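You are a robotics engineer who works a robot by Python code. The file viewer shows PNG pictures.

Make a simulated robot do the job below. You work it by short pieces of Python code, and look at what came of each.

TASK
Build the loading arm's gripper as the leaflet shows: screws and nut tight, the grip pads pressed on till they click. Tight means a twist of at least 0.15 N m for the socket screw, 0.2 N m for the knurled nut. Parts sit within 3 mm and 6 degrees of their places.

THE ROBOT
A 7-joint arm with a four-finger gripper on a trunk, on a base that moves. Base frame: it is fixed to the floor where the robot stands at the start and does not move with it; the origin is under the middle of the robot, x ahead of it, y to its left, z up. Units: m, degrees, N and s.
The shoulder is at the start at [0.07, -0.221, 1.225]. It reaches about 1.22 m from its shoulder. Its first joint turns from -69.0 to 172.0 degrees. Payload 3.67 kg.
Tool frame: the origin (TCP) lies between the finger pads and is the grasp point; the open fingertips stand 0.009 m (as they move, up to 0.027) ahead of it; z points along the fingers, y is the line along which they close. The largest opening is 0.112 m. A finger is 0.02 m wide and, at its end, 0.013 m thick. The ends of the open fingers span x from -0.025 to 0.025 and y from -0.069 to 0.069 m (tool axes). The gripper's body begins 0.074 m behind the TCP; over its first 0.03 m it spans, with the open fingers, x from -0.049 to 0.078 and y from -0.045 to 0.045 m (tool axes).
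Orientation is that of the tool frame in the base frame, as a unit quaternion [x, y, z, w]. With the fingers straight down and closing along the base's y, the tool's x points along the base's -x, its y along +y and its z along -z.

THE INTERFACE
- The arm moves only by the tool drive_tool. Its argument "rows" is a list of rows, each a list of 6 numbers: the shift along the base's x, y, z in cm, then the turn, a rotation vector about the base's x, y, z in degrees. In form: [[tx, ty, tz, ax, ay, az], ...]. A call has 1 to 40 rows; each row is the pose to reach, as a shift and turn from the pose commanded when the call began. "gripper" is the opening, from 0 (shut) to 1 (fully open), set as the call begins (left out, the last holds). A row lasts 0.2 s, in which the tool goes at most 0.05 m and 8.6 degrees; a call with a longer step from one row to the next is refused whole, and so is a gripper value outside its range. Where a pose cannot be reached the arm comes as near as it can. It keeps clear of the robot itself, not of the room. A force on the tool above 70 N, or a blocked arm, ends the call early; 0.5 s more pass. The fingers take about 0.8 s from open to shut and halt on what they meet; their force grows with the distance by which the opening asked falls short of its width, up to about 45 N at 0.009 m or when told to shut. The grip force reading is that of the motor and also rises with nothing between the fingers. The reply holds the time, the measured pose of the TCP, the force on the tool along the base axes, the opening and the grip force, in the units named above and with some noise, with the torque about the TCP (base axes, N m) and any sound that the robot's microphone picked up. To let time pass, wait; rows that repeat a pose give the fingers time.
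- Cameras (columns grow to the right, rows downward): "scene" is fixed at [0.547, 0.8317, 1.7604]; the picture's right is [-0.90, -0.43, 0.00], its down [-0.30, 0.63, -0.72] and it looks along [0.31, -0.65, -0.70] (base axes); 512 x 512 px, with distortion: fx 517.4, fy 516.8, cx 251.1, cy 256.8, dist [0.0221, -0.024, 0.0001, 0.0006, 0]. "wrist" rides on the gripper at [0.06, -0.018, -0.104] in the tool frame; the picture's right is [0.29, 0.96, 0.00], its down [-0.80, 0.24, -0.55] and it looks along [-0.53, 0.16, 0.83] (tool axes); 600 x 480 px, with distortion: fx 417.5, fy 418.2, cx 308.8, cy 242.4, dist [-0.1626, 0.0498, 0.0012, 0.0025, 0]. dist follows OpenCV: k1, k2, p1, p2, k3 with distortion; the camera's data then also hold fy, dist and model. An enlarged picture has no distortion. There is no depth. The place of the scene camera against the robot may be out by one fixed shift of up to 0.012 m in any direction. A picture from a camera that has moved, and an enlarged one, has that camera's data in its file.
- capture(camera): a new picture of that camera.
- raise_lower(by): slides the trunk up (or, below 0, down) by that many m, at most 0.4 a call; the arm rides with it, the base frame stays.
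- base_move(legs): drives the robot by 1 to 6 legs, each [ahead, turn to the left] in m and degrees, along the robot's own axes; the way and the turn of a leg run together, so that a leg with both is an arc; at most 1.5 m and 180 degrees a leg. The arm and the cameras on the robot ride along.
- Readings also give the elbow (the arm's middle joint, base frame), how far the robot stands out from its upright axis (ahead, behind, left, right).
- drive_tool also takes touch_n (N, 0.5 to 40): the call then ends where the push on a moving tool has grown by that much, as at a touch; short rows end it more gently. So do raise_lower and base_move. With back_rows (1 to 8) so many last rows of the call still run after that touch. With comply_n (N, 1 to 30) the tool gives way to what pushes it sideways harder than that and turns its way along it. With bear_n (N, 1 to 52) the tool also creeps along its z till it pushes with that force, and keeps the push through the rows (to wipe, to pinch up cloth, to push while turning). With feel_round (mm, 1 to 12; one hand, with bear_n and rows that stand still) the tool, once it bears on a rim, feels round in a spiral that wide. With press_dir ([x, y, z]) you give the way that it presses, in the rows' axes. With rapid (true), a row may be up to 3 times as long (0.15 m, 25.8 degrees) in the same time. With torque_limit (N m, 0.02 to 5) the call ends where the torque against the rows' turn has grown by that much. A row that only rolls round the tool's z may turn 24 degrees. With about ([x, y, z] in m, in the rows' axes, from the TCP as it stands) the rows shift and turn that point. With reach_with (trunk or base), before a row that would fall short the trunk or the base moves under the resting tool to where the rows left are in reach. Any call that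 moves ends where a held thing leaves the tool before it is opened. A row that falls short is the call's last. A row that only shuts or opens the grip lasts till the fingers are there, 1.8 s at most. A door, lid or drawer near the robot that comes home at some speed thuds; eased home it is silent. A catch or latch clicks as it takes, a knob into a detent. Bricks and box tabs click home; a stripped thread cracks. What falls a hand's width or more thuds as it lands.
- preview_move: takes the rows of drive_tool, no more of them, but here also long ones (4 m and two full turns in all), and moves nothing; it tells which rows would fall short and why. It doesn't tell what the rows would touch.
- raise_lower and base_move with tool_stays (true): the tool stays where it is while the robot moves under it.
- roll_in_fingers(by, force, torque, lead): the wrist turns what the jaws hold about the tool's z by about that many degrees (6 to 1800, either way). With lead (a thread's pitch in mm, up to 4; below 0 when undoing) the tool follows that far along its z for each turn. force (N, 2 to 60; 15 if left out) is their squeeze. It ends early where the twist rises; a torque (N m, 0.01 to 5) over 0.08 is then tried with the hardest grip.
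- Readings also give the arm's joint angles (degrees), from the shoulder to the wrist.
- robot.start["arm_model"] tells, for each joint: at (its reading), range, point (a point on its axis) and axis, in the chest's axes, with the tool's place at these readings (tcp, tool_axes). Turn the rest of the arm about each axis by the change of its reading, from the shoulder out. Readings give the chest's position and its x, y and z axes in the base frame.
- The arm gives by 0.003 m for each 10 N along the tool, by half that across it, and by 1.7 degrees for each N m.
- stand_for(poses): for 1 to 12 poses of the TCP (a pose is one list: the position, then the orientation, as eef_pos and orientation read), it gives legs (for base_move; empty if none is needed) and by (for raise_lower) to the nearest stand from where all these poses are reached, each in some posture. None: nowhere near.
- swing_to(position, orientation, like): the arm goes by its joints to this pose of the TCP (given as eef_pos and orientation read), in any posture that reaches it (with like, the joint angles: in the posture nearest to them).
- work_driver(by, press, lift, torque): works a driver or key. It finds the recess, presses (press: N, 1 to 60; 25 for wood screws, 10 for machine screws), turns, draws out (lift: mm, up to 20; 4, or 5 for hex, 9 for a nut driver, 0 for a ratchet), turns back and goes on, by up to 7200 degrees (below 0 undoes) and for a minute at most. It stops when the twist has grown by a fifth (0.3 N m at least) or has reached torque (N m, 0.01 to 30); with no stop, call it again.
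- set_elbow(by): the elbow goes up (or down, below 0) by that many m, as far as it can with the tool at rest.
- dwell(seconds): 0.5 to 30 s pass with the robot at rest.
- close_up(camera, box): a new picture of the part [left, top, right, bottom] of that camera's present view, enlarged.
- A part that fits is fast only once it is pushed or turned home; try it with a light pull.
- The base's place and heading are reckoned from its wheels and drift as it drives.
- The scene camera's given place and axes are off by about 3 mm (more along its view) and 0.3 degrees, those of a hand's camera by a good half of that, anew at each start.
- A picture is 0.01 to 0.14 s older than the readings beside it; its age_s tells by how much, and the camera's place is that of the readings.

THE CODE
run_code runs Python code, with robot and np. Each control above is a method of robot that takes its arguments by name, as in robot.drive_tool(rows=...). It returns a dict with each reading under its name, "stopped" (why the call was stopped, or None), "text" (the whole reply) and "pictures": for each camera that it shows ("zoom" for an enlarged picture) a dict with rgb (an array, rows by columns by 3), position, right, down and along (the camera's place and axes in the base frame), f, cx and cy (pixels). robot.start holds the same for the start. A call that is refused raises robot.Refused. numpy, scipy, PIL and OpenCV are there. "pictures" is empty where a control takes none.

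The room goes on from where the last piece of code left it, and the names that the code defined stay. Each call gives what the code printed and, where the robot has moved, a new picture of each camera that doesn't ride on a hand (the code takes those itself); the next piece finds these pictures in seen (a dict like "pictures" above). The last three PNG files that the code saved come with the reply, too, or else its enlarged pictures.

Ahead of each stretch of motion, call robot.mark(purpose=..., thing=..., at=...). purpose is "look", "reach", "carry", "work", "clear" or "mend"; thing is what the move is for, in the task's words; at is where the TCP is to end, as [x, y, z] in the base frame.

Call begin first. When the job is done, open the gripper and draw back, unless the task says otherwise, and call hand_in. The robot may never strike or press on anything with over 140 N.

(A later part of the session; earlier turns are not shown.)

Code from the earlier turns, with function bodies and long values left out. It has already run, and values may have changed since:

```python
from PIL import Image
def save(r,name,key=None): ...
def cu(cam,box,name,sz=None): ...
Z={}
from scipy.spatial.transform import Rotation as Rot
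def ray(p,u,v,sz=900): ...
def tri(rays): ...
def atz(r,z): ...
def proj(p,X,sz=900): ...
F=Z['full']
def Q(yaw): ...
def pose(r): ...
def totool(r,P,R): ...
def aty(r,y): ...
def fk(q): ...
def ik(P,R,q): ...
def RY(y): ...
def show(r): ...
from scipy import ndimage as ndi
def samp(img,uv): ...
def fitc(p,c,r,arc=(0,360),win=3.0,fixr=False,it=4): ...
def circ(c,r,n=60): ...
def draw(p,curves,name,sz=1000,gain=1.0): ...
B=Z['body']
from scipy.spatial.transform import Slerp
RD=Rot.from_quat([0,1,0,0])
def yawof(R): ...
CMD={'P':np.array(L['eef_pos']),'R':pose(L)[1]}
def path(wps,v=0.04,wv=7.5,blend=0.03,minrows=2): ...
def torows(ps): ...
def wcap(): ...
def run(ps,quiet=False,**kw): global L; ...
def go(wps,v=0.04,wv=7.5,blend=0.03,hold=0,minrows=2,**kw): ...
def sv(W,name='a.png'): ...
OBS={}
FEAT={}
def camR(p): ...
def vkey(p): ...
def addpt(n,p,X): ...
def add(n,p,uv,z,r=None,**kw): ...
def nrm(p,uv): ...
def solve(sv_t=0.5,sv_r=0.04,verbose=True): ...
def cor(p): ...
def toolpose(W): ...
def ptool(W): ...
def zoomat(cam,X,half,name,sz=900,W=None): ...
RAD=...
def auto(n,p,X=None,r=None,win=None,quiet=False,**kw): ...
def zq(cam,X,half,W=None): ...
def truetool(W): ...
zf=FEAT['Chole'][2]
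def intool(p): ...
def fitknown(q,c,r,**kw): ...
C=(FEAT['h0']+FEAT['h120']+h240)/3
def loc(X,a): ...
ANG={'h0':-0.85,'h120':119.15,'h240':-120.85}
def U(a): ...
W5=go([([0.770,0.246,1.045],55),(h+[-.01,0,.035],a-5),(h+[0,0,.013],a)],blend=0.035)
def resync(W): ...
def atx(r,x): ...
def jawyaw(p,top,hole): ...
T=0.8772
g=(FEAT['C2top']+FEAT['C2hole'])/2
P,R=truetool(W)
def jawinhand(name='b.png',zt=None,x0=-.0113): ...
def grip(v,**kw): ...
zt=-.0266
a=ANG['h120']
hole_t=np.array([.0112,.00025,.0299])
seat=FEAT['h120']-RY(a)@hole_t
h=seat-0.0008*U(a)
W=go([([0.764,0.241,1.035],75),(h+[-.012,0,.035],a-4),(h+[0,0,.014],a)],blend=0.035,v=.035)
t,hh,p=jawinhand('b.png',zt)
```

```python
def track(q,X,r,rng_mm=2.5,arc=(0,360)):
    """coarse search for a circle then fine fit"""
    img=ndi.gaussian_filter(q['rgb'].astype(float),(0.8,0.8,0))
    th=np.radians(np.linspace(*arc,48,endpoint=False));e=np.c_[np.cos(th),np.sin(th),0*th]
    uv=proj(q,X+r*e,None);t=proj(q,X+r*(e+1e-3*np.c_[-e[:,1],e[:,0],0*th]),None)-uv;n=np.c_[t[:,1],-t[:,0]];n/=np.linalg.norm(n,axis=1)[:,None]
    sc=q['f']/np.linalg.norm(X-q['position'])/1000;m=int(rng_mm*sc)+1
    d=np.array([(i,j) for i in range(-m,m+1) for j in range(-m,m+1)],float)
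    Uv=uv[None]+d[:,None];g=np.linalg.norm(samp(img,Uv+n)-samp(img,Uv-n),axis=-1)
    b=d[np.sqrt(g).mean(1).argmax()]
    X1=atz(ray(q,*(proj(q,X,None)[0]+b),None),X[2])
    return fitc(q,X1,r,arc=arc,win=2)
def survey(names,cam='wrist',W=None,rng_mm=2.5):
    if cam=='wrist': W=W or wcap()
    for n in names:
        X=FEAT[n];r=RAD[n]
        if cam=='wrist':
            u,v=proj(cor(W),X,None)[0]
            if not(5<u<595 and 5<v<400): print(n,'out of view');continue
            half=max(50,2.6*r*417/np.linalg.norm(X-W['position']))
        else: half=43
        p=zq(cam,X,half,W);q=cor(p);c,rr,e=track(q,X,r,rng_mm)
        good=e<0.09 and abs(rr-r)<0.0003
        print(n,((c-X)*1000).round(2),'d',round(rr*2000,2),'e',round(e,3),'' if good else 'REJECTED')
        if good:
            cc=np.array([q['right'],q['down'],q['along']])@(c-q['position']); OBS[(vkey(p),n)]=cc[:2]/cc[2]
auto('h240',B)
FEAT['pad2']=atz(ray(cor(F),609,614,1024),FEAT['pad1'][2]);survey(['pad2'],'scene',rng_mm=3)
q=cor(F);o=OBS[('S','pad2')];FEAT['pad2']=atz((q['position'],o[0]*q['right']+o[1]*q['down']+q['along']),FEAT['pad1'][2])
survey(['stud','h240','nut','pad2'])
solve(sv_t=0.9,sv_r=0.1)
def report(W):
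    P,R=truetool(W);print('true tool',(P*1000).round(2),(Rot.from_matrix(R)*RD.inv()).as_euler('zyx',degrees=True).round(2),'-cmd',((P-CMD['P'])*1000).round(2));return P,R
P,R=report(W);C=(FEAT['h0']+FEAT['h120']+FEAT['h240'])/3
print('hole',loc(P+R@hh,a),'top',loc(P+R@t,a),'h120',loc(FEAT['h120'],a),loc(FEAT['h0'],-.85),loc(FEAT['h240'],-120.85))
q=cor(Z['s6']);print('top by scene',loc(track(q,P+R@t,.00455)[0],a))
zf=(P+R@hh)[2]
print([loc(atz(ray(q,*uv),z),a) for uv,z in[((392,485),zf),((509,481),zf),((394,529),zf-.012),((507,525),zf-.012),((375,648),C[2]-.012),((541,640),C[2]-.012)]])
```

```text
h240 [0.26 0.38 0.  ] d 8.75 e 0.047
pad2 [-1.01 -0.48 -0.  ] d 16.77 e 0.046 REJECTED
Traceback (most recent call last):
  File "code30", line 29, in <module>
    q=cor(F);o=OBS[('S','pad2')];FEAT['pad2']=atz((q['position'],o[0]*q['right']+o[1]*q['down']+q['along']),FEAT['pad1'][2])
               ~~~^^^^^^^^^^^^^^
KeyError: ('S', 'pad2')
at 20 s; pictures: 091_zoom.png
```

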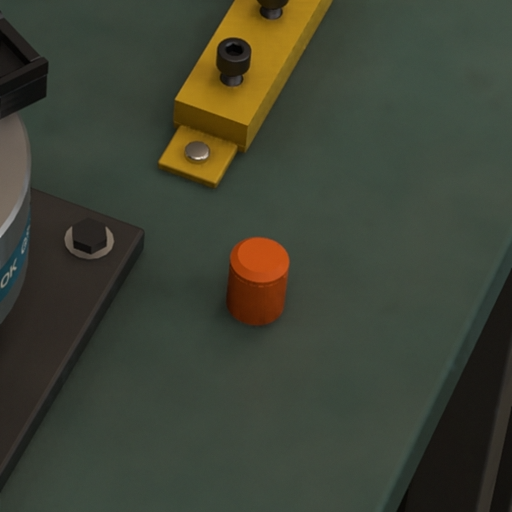

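```python
add('pad2',Z['s5j'],(656,93,900),.9105,.008,win=1.5)
q=cor(F);o=OBS[('S','pad2')];FEAT['pad2']=atz((q['position'],o[0]*q['right']+o[1]*q['down']+q['along']),FEAT['pad1'][2])
survey(['stud','h240','nut','pad2'],rng_mm=1.8)
solve(sv_t=0.9,sv_r=0.1)
def report(W):
    P,R=truetool(W);print('true tool',(P*1000).round(2),(Rot.from_matrix(R)*RD.inv()).as_euler('zyx',degrees=True).round(2),'-cmd',((P-CMD['P'])*1000).round(2));return P,R
P,R=report(W);C=(FEAT['h0']+FEAT['h120']+FEAT['h240'])/3
print('hole',loc(P+R@hh,a),'top',loc(P+R@t,a),'h120',loc(FEAT['h120'],a),loc(FEAT['h0'],-.85),loc(FEAT['h240'],-120.85))
q=cor(Z['s6']);print('top by scene',loc(track(q,P+R@t,.00455)[0],a))
zf=(P+R@hh)[2]
print([loc(atz(ray(q,*uv),z),a) for uv,z in[((392,485),zf),((509,481),zf),((394,529),zf-.012),((507,525),zf-.012),((375,648),C[2]-.012),((541,640),C[2]-.012)]])
Image.new('RGB',(8,8)).save('a.png')
```

```text
pad2 [0.7562 0.1305 0.9105] d 16.79 e 0.07 moved 0.36
stud [-0.95  0.77  0.  ] d 6.04 e 0.013 
h240 [-0.45  0.88  0.  ] d 8.94 e 0.023 
nut [-1.27  1.63  0.  ] d 25.46 e 0.014 
pad2 [-1.63  0.46  0.  ] d 15.99 e 0.038 
scene [ 8.6945  0.7673 -6.196  -0.1996 -0.0284  0.0821] mount(tool) [-0.3412 -0.9664 -0.8384] [-0.0148  0.0116 -0.0363] pads [ 0.068   0.0337 -0.0354 -0.074 ] rms 0.020210204731057002 0.12868138932971207
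[[ 0.2   0.28 -0.25  0.   -0.01 -0.01]
 [-0.36  0.47  0.79 -0.03  0.08 -0.04]
 [ 0.43  0.22 -0.16 -0.01 -0.02 -0.02]
 [-0.67 -0.43  0.25 -0.01  0.02  0.02]
 [ 0.3  -0.56 -0.54  0.05 -0.03  0.04]]
stud [ 891.1  210.6 1024. ] [0.5 0.5 1. ] 4 0.04
h0 [926.2 210.3 983. ] [0.6 0.6 1.1] 2 0.01
h120 [873.9 241.3 982.7] [0.5 0.6 1.1] 3 0.05
h240 [873.1 180.3 982.5] [0.5 0.6 1.1] 2 0.04
nut [934.7 386.  892.1] [0.7 0.9 1.3] 4 0.05
sleeve [894.7 506.5 912.2] [0.8 1.2 1.3] 2 0.01
sp1 [1099.9  542.1  902.8] [1.2 1.4 1.4] 2 0.02
sp2 [1038.3  553.1  902.6] [1.1 1.4 1.4] 2 0.01
sp3 [1078.6  600.9  902.7] [1.2 1.5 1.4] 2 0.02
pad1 [775.7 352.5 905.2] [0.6 0.8 1.3] 2 0.02
Ctop [763.8 243.8 934.3] [0.5 0.6 1.2] 3 0.02
Chole [744.1 233.6 889.9] [0.6 0.6 1.3] 3 0.03
wNL [828.  275.7 891.9] [0.6 0.6 1.2] 4 0.02
wNR [826.1 147.2 892.2] [0.6 0.6 1.3] 3 0.02
wFL [956.5 273.8 892.3] [0.7 0.7 1.3] 2 0.01
C2top [764.2 248.5 934.4] [0.5 0.6 1.2] 2 0.01
C2hole [752.4 229.8 889.9] [0.6 0.7 1.3] 2 0.01
pad2 [763.3 137.3 905.3] [0.6 0.8 1.3] 2 0.02
true tool [ 869.27  250.83 1026.99] [118.82  -0.37   0.27] -cmd [-0.2   0.34  0.88]
hole [34.73 -0.35 26.35] top [56.91  0.48 70.87] h120 [35.14  0.01 -0.03] [35.12  0.16  0.26] [35.26  0.11 -0.22]
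top by scene [55.73  0.51 70.87]
[array([ 65.08, -10.86,  26.35]), array([65.46, 10.31, 26.35]), array([ 65.32, -10.86,  14.35]), array([65.65,  9.76, 14.35]), array([ 71.46, -15.34, -12.  ]), array([ 71.49,  15.4 , -12.  ])]
at 20 s; pictures: a.png
```

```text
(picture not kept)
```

```python
CMD['P']=CMD['P']+np.array([-.0002,.0003,.0007])
def lin(wps,step=0.002):
    ps=[];P0=CMD['P'];R0_=CMD['R']
    for P,o in wps:
        R=R0_ if o is None else (RY(o) if np.ndim(o)==0 else o);P=np.array(P,float)
        n=max(1,int(np.ceil(np.linalg.norm(P-P0)/step-1e-6)));sl=Slerp([0,1],Rot.from_matrix([R0_,R]))
        ps+=[(P0+(P-P0)*k/n,sl(k/n).as_matrix()) for k in range(1,n+1)];P0,R0_=P,R
    return ps
p0=CMD['P']+0.00035*U(a+90)
ps=lin([(p0+[0,0,-.008],a+.25)],.004)+[(p0+[0,0,-d]+o*U(a),RY(a+.25)) for d,o in[(.010,0),(.0115,.0001),(.0123,.0006),(.013,.0006),(.0137,.0006),(.0144,.0006),(.0151,.0006)]]
W=run(ps,touch_n=3);ptool(W)
t,hh,p=jawinhand('b.png',zt)
Z['s7']=zoomat('scene',FEAT['h120']+[0,0,.0],43,'c.png');
survey(['stud','h240','nut','pad2'],rng_mm=2);solve(sv_t=0.9,sv_r=0.1,verbose=False);P,R=report(W);C=(FEAT['h0']+FEAT['h120']+FEAT['h240'])/3
print('hole',loc(P+R@hh,a),'top',loc(P+R@t,a),'top by scene',loc(track(cor(Z['s7']),P+R@t,.00455)[0],a))
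```

```text
t 21.6 stop stopped in row 6: the force on the tool changed by as much as was asked; the commanded pose now lies on the row's line, as far along as the tool got pos [0.868, 0.2508, 1.0174] rot [119.49   0.2    0.12] F [0.5, 0.4, 0.8] M [-0.06, -0.07, 0.01] open 0.0221 gf 45.0 q [151.5, 19.3, -1.9, 123.8, -32.9, -30.1, -81.1]
   > joints allow a turn about the tool's z of: [180.0, -120.0]
   > stopped in row 6: the force on the tool changed by as much as was asked; the commanded pose now lies on the row's line, as far along as the tool got
   cmd [0.8687 0.2511 1.0117] meas-cmd [-0.6701 -0.3376  5.6919] cam in cmd tool [  59.2726  -16.9106 -109.5919]
   tool by cam [ 866.9  251.4 1017.6] [119.48   0.22   0.14] -cmd [-1.8  0.3  5.9]
top [-11.2877   0.8869 -26.6   ] 9.14 0.02 hole [11.0172  0.2926 17.9   ] 9.74 0.02 yaw -1.526202339672713
stud [-1.77  0.68  0.  ] d 6.0 e 0.015 
h240 [-1.64  0.61  0.  ] d 8.78 e 0.032 
nut [-2.34  0.48  0.  ] d 25.85 e 0.059 
pad2 [-2.04  0.26  0.  ] d 16.09 e 0.05 
scene [ 9.0266  0.1122 -6.6241 -0.2067 -0.0104  0.0439] mount(tool) [-0.3193 -0.9144 -1.0385] [ 0.0276 -0.0026 -0.0383] pads [ 0.1364  0.0375  0.0377 -0.0835] rms 0.021966055391972633 0.13068207681786354
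true tool [ 868.2   250.9  1017.62] [119.41   0.15   0.16] -cmd [-0.47 -0.24  5.91]
hole [35.14  0.24 16.63] top [57.28  0.89 61.21] top by scene [55.96  0.75 61.21]
at 22 s; pictures: scene, b.png, c.png
```

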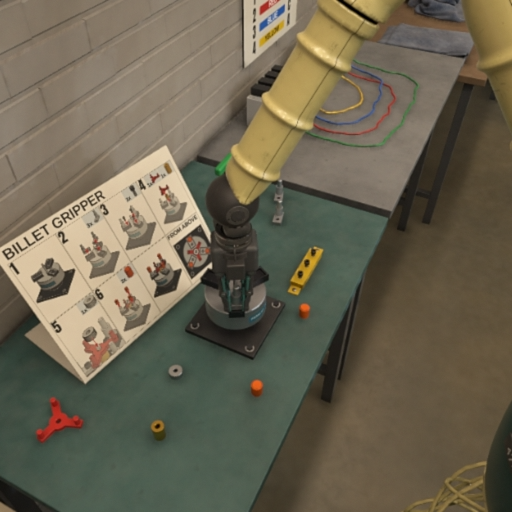

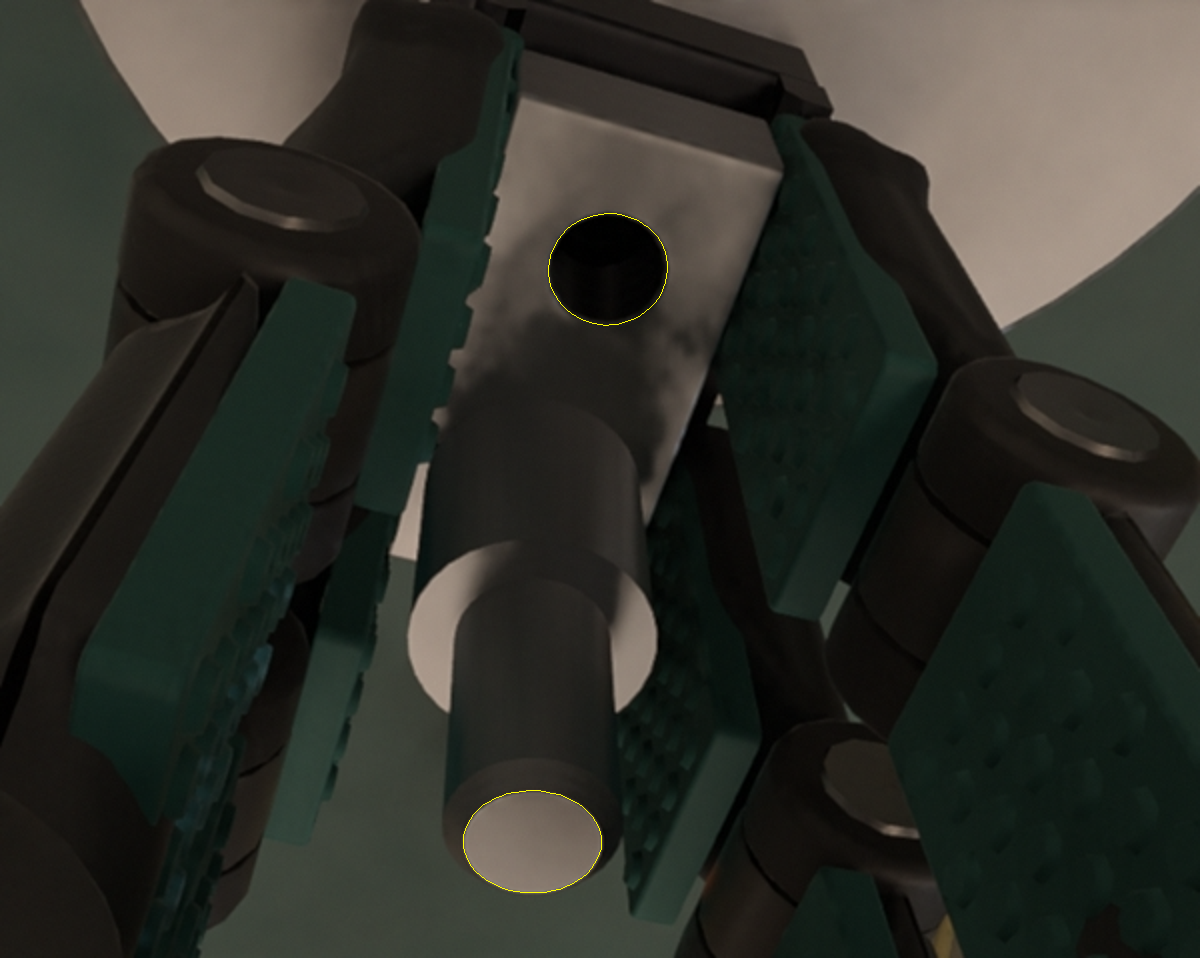

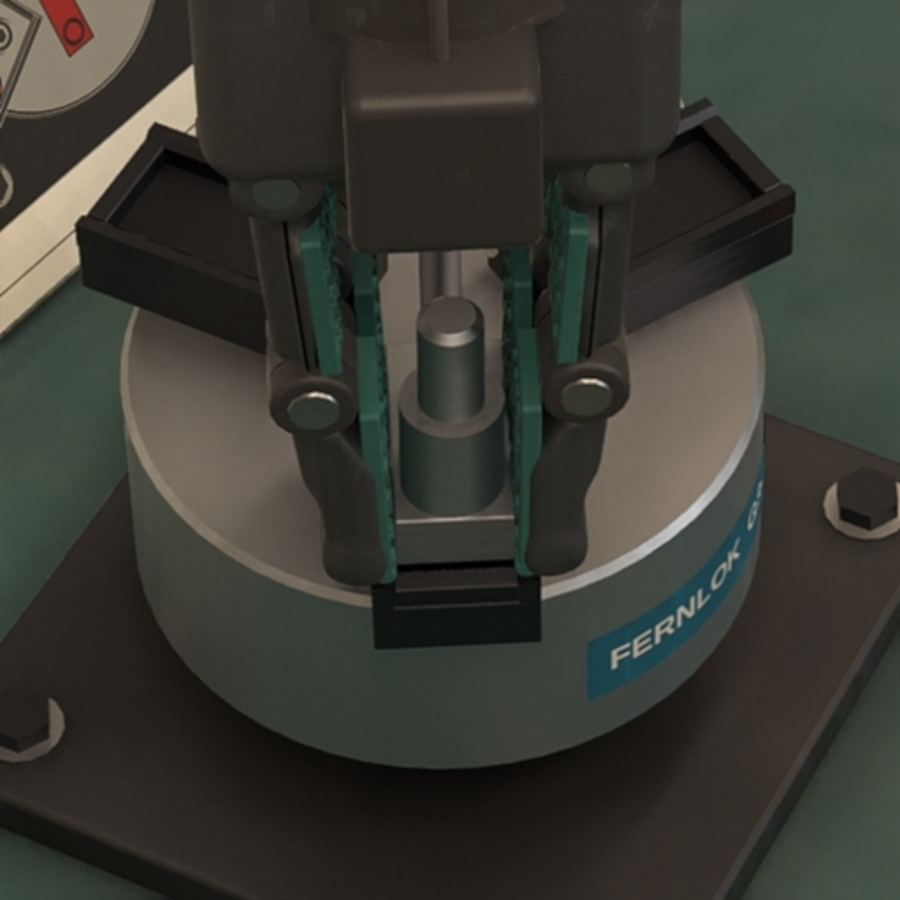

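```python
def crop(p,box,name,sz=1100,gain=1.8,curves=(),src=900):
    s=p['rgb'].shape[1]/src;l,t_,r,b=[int(round(x*s)) for x in box]
    q=dict(p);q['rgb']=p['rgb'][t_:b,l:r];q['cx']=p['cx']-l;q['cy']=p['cy']-t_;draw(q,curves,name,sz,gain);return q
def avgz(cam,box,n=4):
    ps=[robot.close_up(camera=cam,box=box)['pictures']['zoom'] for i in range(n)];p=dict(ps[0]);p['rgb']=np.mean([x['rgb'] for x in ps],0).astype(np.uint8);return p
u,v=proj(cor(F),C+.067*U(a)+[0,0,.005],None)[0]
ps_=cor(avgz('scene',[int(u-12),int(v-12),int(u+12),int(v+12)],1));draw(ps_,[],'a.png',1100,1.8)
pw=cor(avgz('wrist',[280,70,390,158],1));draw(pw,[],'b.png',1200,1.8)
crop(Z['w5b'],(380,300,1080,950),'c.png',src=1200,gain=2);
```

```text
at 22 s; pictures: a.png, b.png, c.png
```

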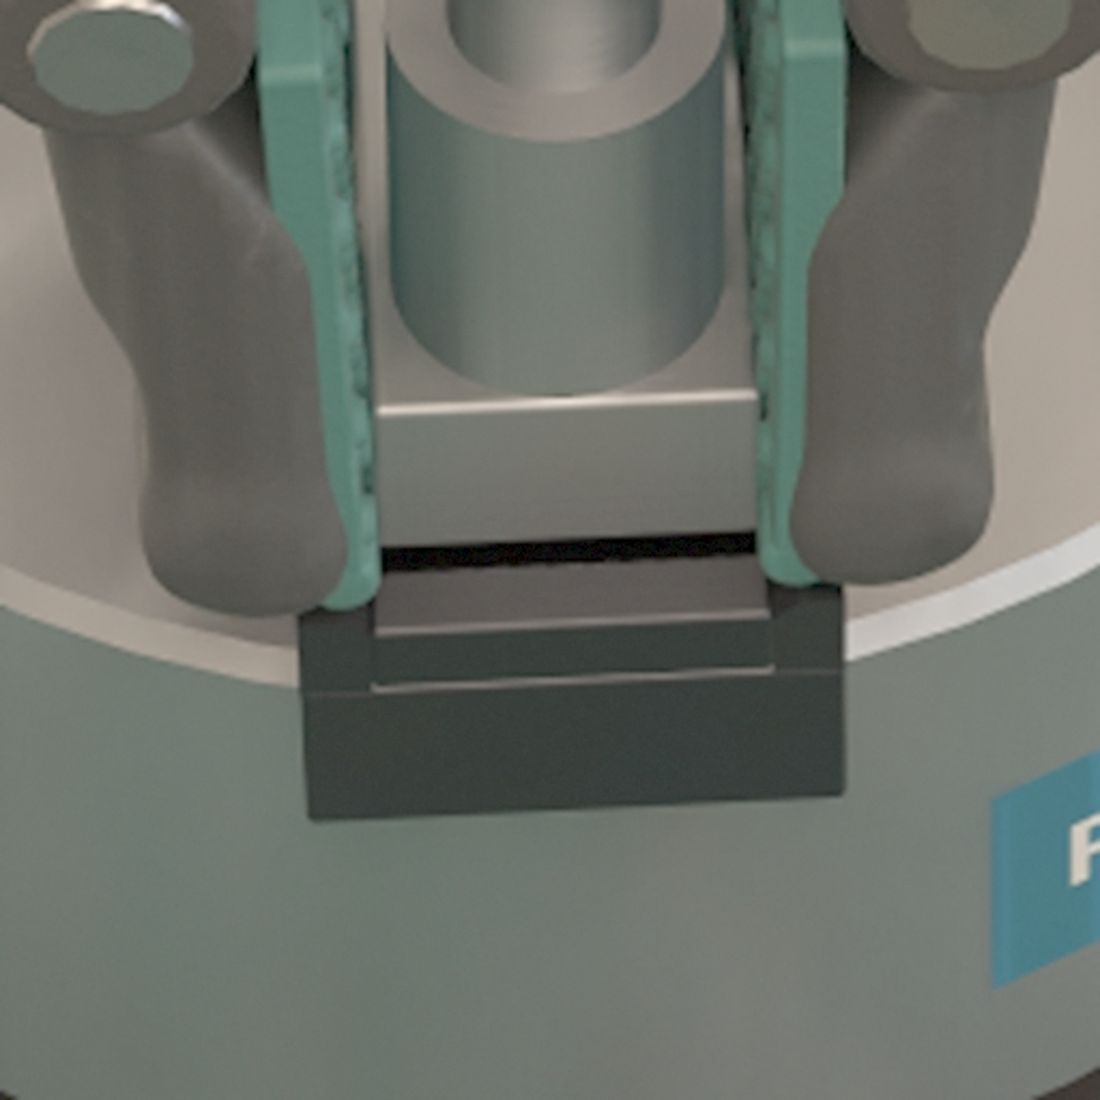

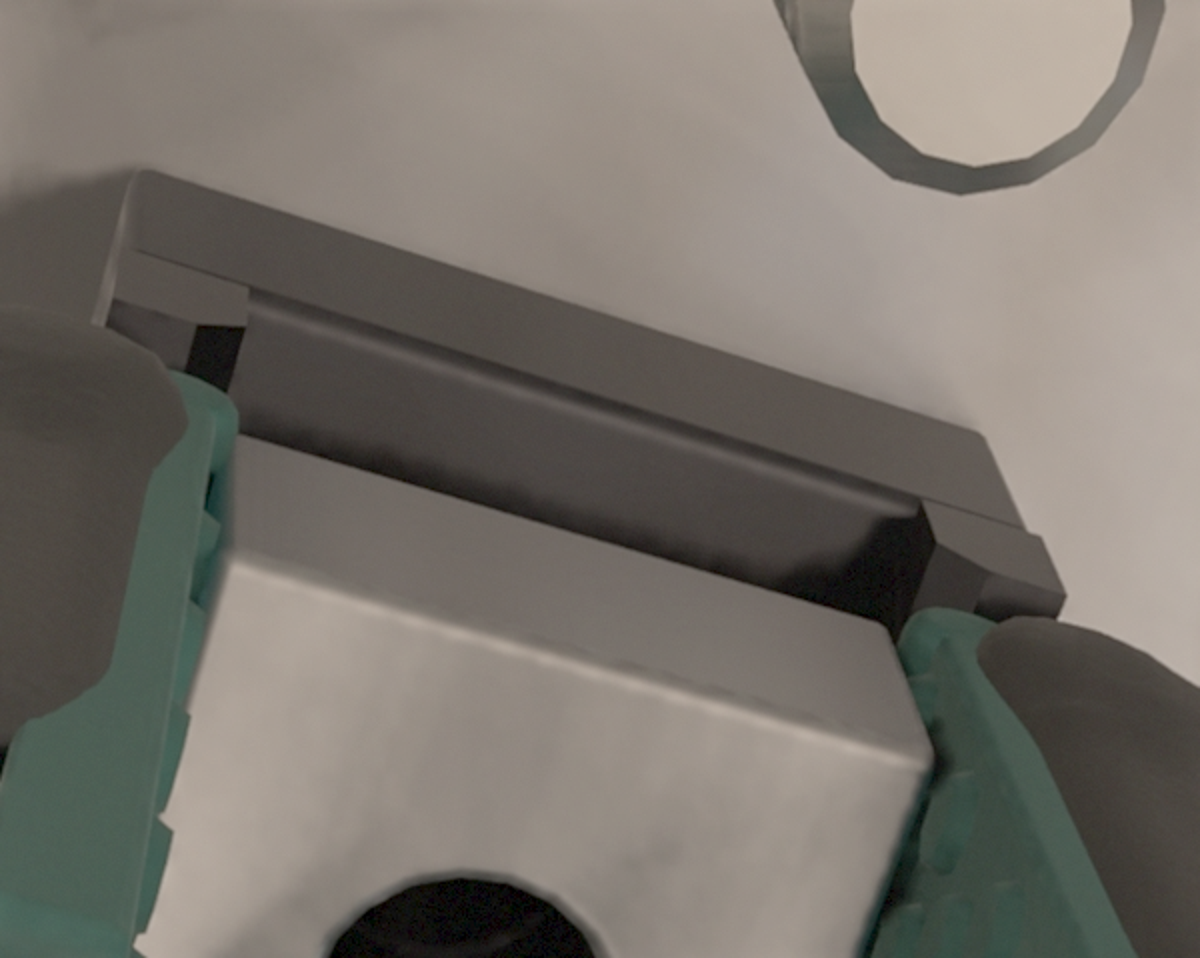

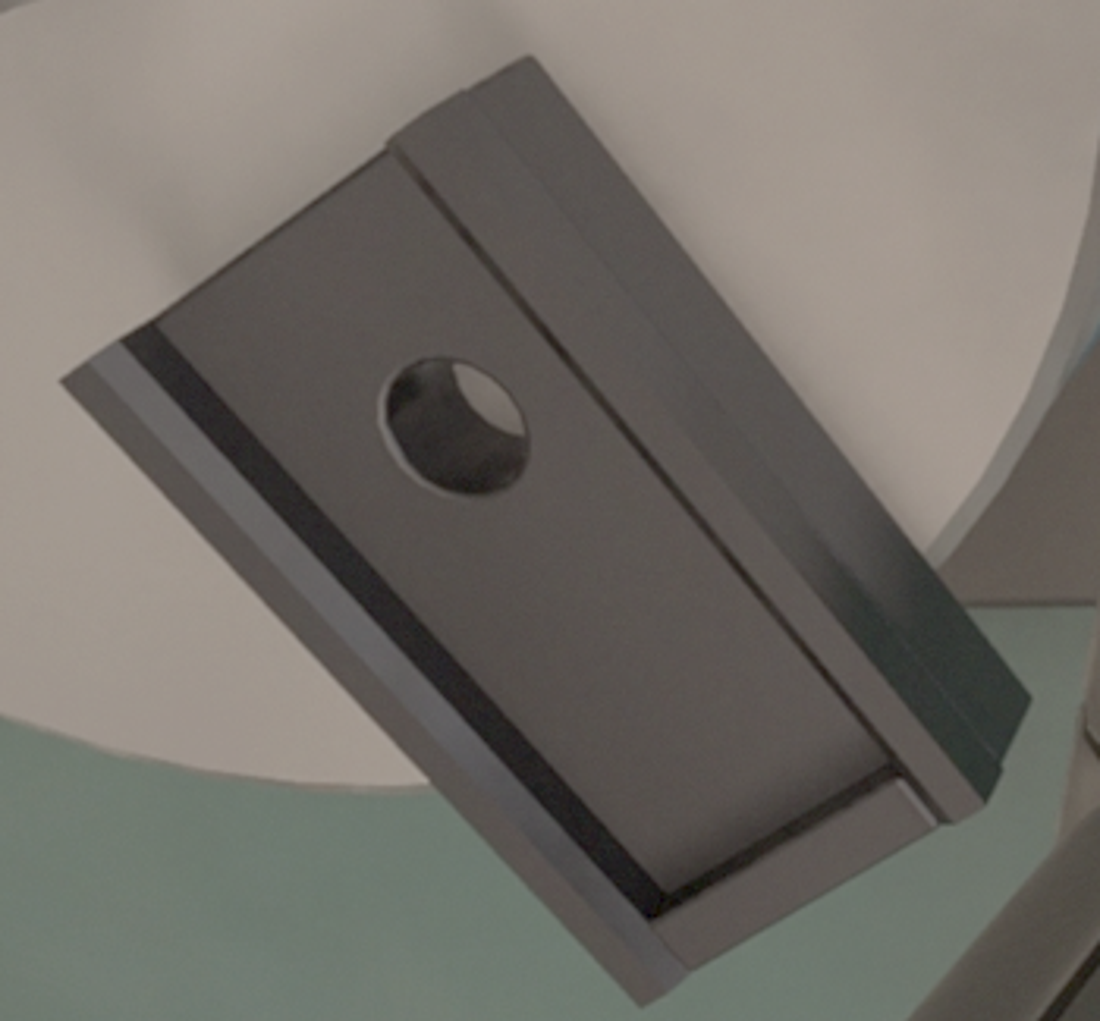

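```python
def atr(r,rad,a):
    o,d=r;u=U(a);return o+d*(rad-np.dot(o-C,u))/np.dot(d,u)
for uv in[(919,499),(936,542),(989,575),(1067,595),(249,286),(247,325),(198,325),(113,297),(982,433),(143,169)]:print(uv,loc(atr(ray(pw,*uv,1200),.0197,a),a))
for uv in[(238,434),(886,624),(230,556),(932,768)]:print('foot',loc(atr(ray(pw,*uv,1200),.0228,a),a))
for uv in[(382,548),(756,532),(378,410),(756,395)]:print('foot outer',loc(atr(ray(ps_,*uv,1100),.0668,a),a))
for uv in[(376,633),(770,617),(374,687),(773,668),(310,821),(845,795)]:print('end',loc(atr(ray(ps_,*uv,1100),.0717,a),a))
```

```text
(919, 499) [19.7  11.06  1.56]
(936, 542) [19.7  11.07  6.05]
(989, 575) [19.7  12.59  7.93]
(1067, 595) [19.7  15.26  7.43]
(249, 286) [ 19.7  -11.36   1.3 ]
(247, 325) [ 19.7  -11.36   5.9 ]
(198, 325) [ 19.7  -12.86   7.61]
(113, 297) [ 19.7  -15.51   7.46]
(982, 433) [19.7  14.79 -9.71]
(143, 169) [ 19.7  -15.18  -9.31]
foot [ 22.8  -10.72   6.34]
foot [22.8  10.7   5.24]
foot [ 22.8  -10.76  18.47]
foot [22.8  10.6  18.36]
foot outer [ 66.8  -10.43   6.01]
foot outer [66.8  10.87  5.86]
foot outer [ 66.8  -10.32  18.1 ]
foot outer [66.8  11.03 17.85]
end [ 71.7  -10.97   4.43]
end [71.7  11.41  4.18]
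end [ 71.7  -11.22  -0.36]
end [71.7  11.53 -0.37]
end [ 71.7  -15.23 -12.11]
end [ 71.7   15.53 -12.1 ]
at 22 s; pictures: none, as the robot has not moved
```

```python
CMD['P']=P.copy();CMD['R']=RY(a+.25)
W=run([(CMD['P']+.0004*U(a)+[0,0,.0002],CMD['R'])],quiet=True)
robot.mark(purpose='clear',thing='first gripper finger (jaw with post)',at=list(CMD['P']+[0,0,.06]))
W=grip(0.3)
P,R=truetool(W)
t,hh,p=jawinhand('b.png',CMD['P'][2]-C[2]-.0565)
Z['s8']=zoomat('scene',FEAT['h120']+[0,0,.0],43,'c.png');
print('top by scene',loc(track(cor(Z['s8']),C+.0572*U(a)+[0,0,.0565],.00455)[0],a))
```

```text
t 22.5 stop None pos [0.8696, 0.2494, 1.0158] rot [119.49   0.26   0.02] F [-0.4, -0.9, 0.2] M [0.01, 0.0, 0.02] open 0.0335 gf 0.0 q [151.5, 19.4, -1.9, 123.8, -32.9, -30.2, -81.1]
   > mean force: [-0.43, 0.0, 0.6]
   > joints allow a turn about the tool's z of: [180.0, -120.0]
   cmd [0.868  0.2512 1.0178] meas-cmd [ 1.5915 -1.8487 -2.0213] cam in cmd tool [  61.3238  -18.6951 -103.5787]
top [-11.4924   0.1588 -21.731 ] 9.12 0.01 hole [10.7214  0.3532 22.769 ] 9.71 0.02 yaw 0.5015890824610864
top by scene [56.61 -0.21 56.5 ]
at 23 s; pictures: scene, b.png, c.png
```

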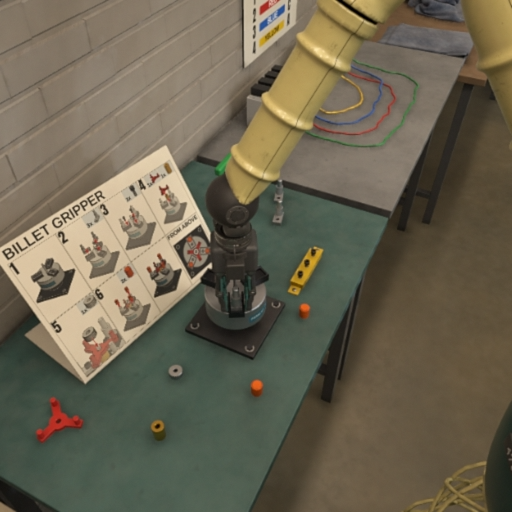

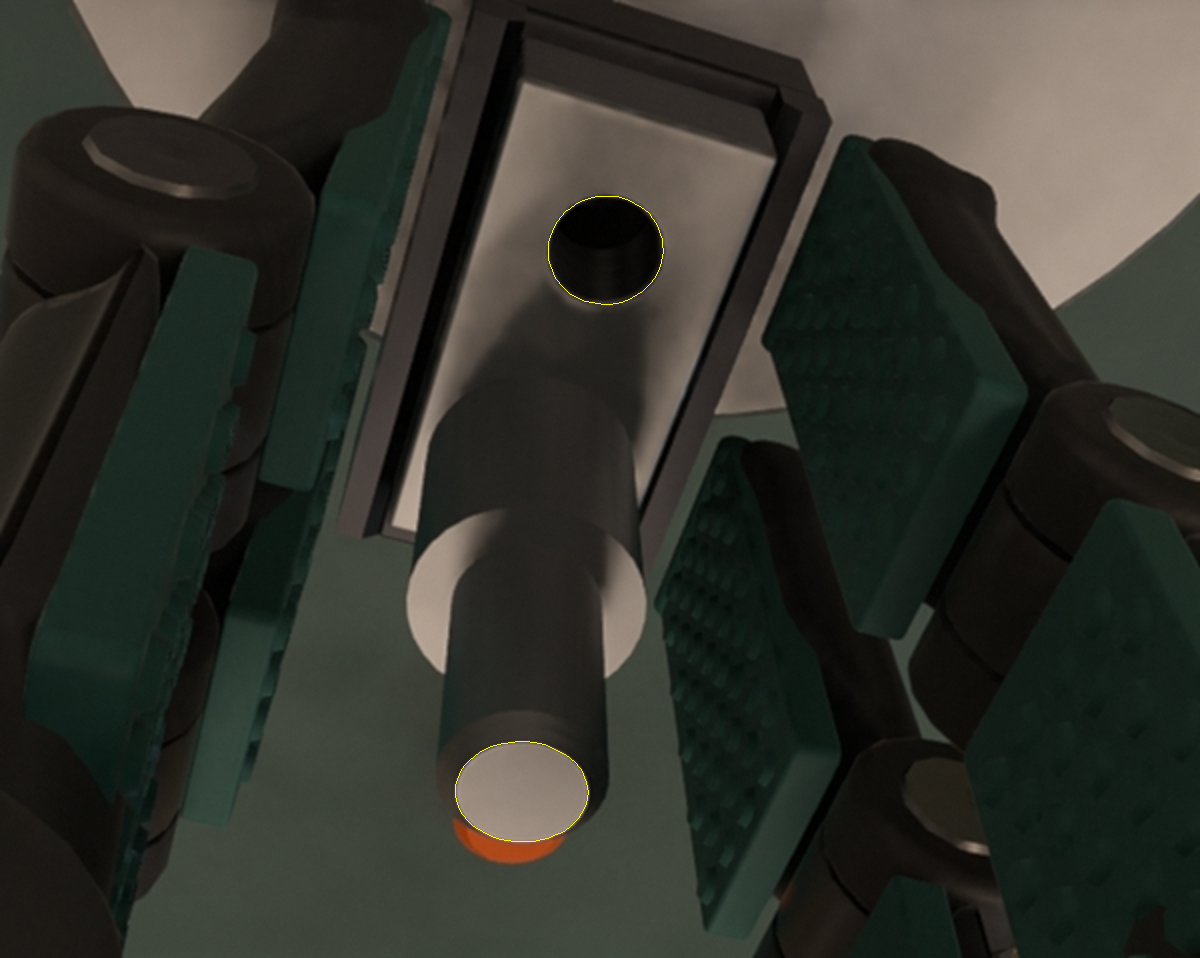

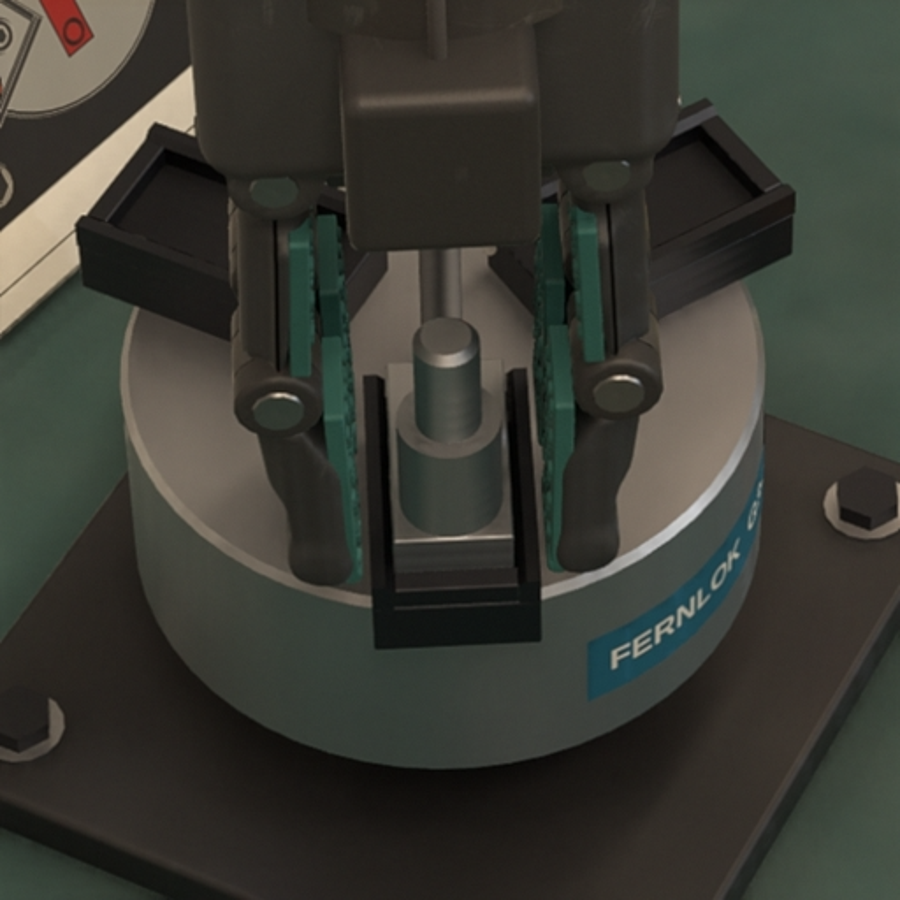

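```python
zT=FEAT['C2top'][2];zH=FEAT['C2hole'][2];T=zH-.0123;print(zT,zH)
s0=Z['s0']
def seed(n,p,uv,z,r,**kw):
    q=cor(p);X=atz(ray(q,*uv),z);c,rr,e=fitc(q,X,r,win=kw.pop('win',1.5),**kw);print(n,c,round(rr*2000,2),round(e,3))
    cc=np.array([q['right'],q['down'],q['along']])@(c-q['position']); OBS[(vkey(p),n)]=cc[:2]/cc[2];FEAT[n]=c;RAD[n]=r
seed('Atop',s0,(718,358),zT,.00455);seed('Ahole',s0,(706,520),zH,.00487);seed('Btop',s0,(716,544),zT,.00455);seed('Bhole',s0,(697,712),zH,.00487)
yw=lambda n:np.degrees(np.arctan2(*(FEAT[n+'top']-FEAT[n+'hole'])[1::-1]))
print(yw('A'),yw('B'))
Fc=cor(F)
l1=atz(ray(Fc,171,766,1024),T);l2=atz(ray(Fc,448,521,1024),T);lb=atz(ray(Fc,52,669,1024),T);print(l1,l2,lb)
o,d=ray(Fc,332,291,1024);e=(l1-l2)/np.linalg.norm(l1-l2);ltop=o+d*np.dot(l2-o,e)/np.dot(d,e);print('ridge',ltop)
g=(FEAT['Atop']+FEAT['Ahole'])/2;g[2]=zH+.0205;ya=yw('A')+180
robot.mark(purpose='reach',thing='second gripper finger (jaw with post)',at=list(g))
ps=path([(CMD['P']+[0,0,.085],None),([0.93,-0.08,1.10],ya+3),(g+[0,0,.068],ya)],blend=.035)
print(robot.preview_move(rows=torows(ps))['text'])
W=run(ps,gripper=0.36);ptool(W);sv(W)
```

```text
0.9348252763650601 0.8904445568656026
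Atop [ 0.9791 -0.2242  0.9348] 8.94 0.092
Ahole [ 0.9718 -0.2032  0.8904] 9.02 0.086
Btop [ 0.9438 -0.1413  0.9348] 8.61 0.06
Bhole [ 0.9386 -0.1199  0.8904] 9.0 0.089
-70.91494309473363 -76.45061501077862
[1.0831 0.4773 0.8781] [0.999  0.0628 0.8781] [1.27   0.4375 0.8781]
ridge [1.146  0.033  1.1408]
every row is in reach
t 27.2 stop None pos [0.9752, -0.2106, 0.9811] rot [109.22   0.    -0.  ] F [0.3, -0.1, -0.1] M [0.03, 0.0, -0.03] open 0.0404 gf 0.1 q [155.4, 45.0, -33.3, 93.1, -27.1, -42.6, -120.0]
   > joints allow a turn about the tool's z of: [360.0, -70.0]
   cmd [ 0.9754 -0.2137  0.9789] meas-cmd [-0.22    3.0825  2.1554] cam in cmd tool [  57.157   -19.5668 -106.2554]
   tool by cam [ 976.  -210.4  981.2] [109.2   -0.05   0.07] -cmd [0.5 3.3 2.3]
at 27 s; pictures: scene, a.png
```

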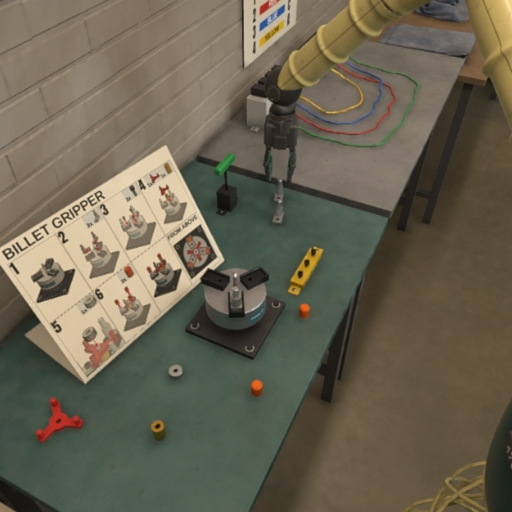

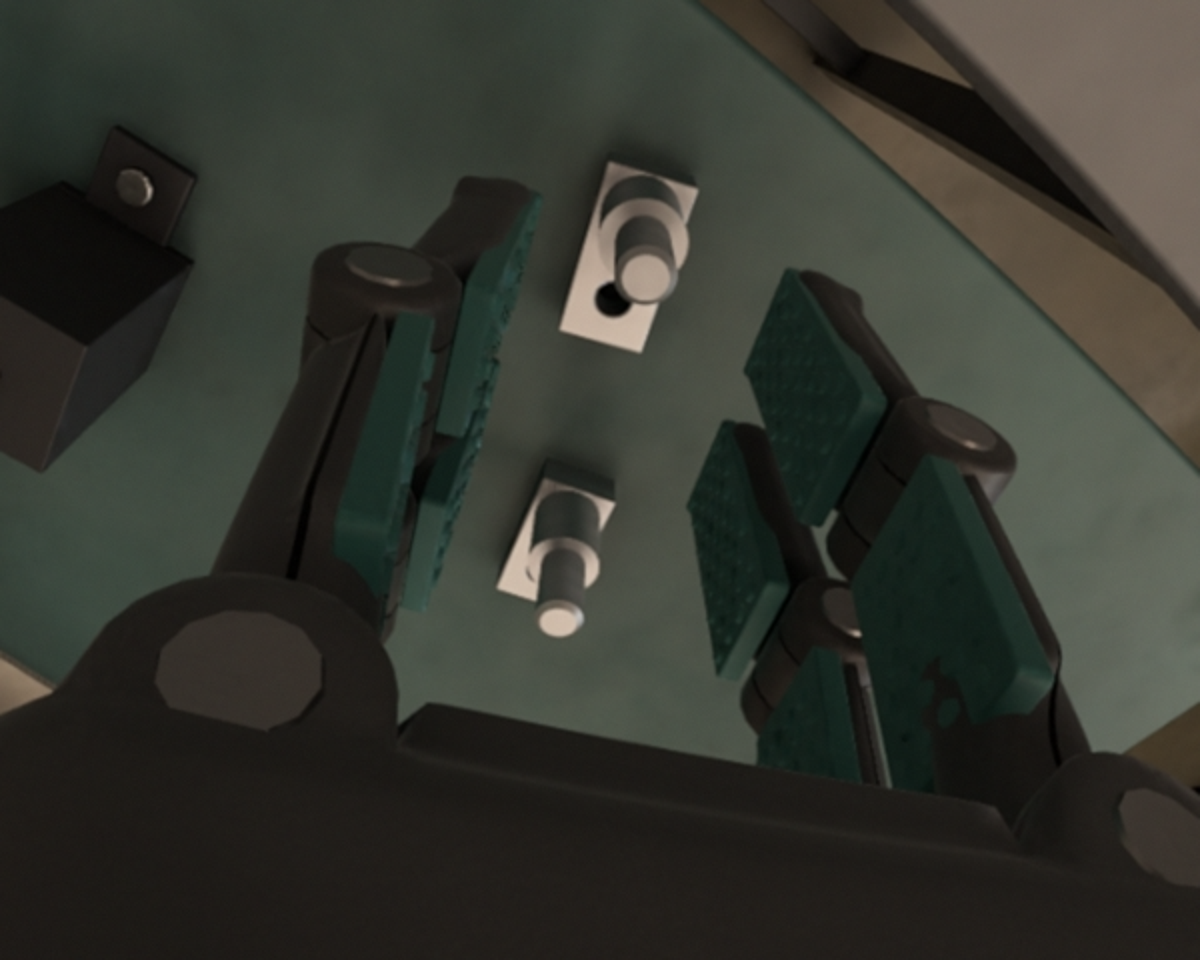

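```python
def blank(): Image.new('RGB',(8,8)).save('z.png')
def sseed(n,half=20,**kw):
    p=zq('scene',FEAT[n],half);q=cor(p);c,rr,e=fitc(q,FEAT[n],RAD[n],win=3,**kw);print('scene',n,(c-FEAT[n])*1000,round(rr*2000,2),round(e,3))
    cc=np.array([q['right'],q['down'],q['along']])@(c-q['position']); OBS[('S',n)]=cc[:2]/cc[2]
for n in('Atop','Btop','Ahole','Bhole'):sseed(n)
survey(['Atop','Btop'],rng_mm=3)
p=cu('wrist',[255,70,375,186],'a.png',1000)
q=cor(p);c,rr,e=track(q,FEAT['Ahole'],.00487,3,arc=(-30,150));print(c,rr,e);cc=np.array([q['right'],q['down'],q['along']])@(c-q['position']); OBS[(vkey(p),'Ahole')]=cc[:2]/cc[2]
solve(sv_t=0.9,sv_r=0.1,verbose=False);P,R=report(W)
for n in('Atop','Ahole','Btop','C2top','C2hole'):print(n,FEAT[n],R.T@(FEAT[n]-P)*1000)
print(yw('A'))
Z['w9k']=cu('wrist',[0,50,150,250],'b.png',1000);W9=W
```

```text
scene Atop [-0.3392  0.1679  0.    ] 9.0 0.033
scene Btop [-0.2933 -0.0242  0.    ] 8.99 0.047
scene Ahole [-0.2497  0.124   0.    ] 9.18 0.062
scene Bhole [-0.1821  0.04    0.    ] 9.3 0.059
Atop [0.36 3.85 0.  ] d 9.1 e 0.025 
Btop [-1.54  3.69  0.  ] d 9.1 e 0.01 
[ 0.9709 -0.1995  0.8904] 0.003910421896783291 0.022279744490000947
scene [ 8.9351 -4.4808 -5.4016 -0.4085 -0.1339 -0.0251] mount(tool) [-0.3513 -0.7994 -0.9943] [ 0.0388 -0.0398 -0.0538] pads [ 0.1075  0.0393  0.0204 -0.0785] rms 0.06507863294236603 0.13171055487155164
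true tool [ 976.01 -210.5   981.44] [108.99  -0.09   0.08] -cmd [0.59 3.18 2.5 ]
Atop [ 0.9791 -0.2206  0.9351] [10.5994  0.4261 46.3278]
Ahole [ 0.9713 -0.1996  0.8912] [-11.733    1.0502  90.2925]
Btop [ 0.9431 -0.1382  0.9358] [-79.045    7.6366  45.6809]
C2top [0.764  0.2483 0.9354] [-502.7614   51.3178   46.2799]
C2hole [0.7523 0.2296 0.891 ] [-488.8652   68.5485   90.717 ]
-69.63411897501081
at 27 s; pictures: a.png, b.png
```

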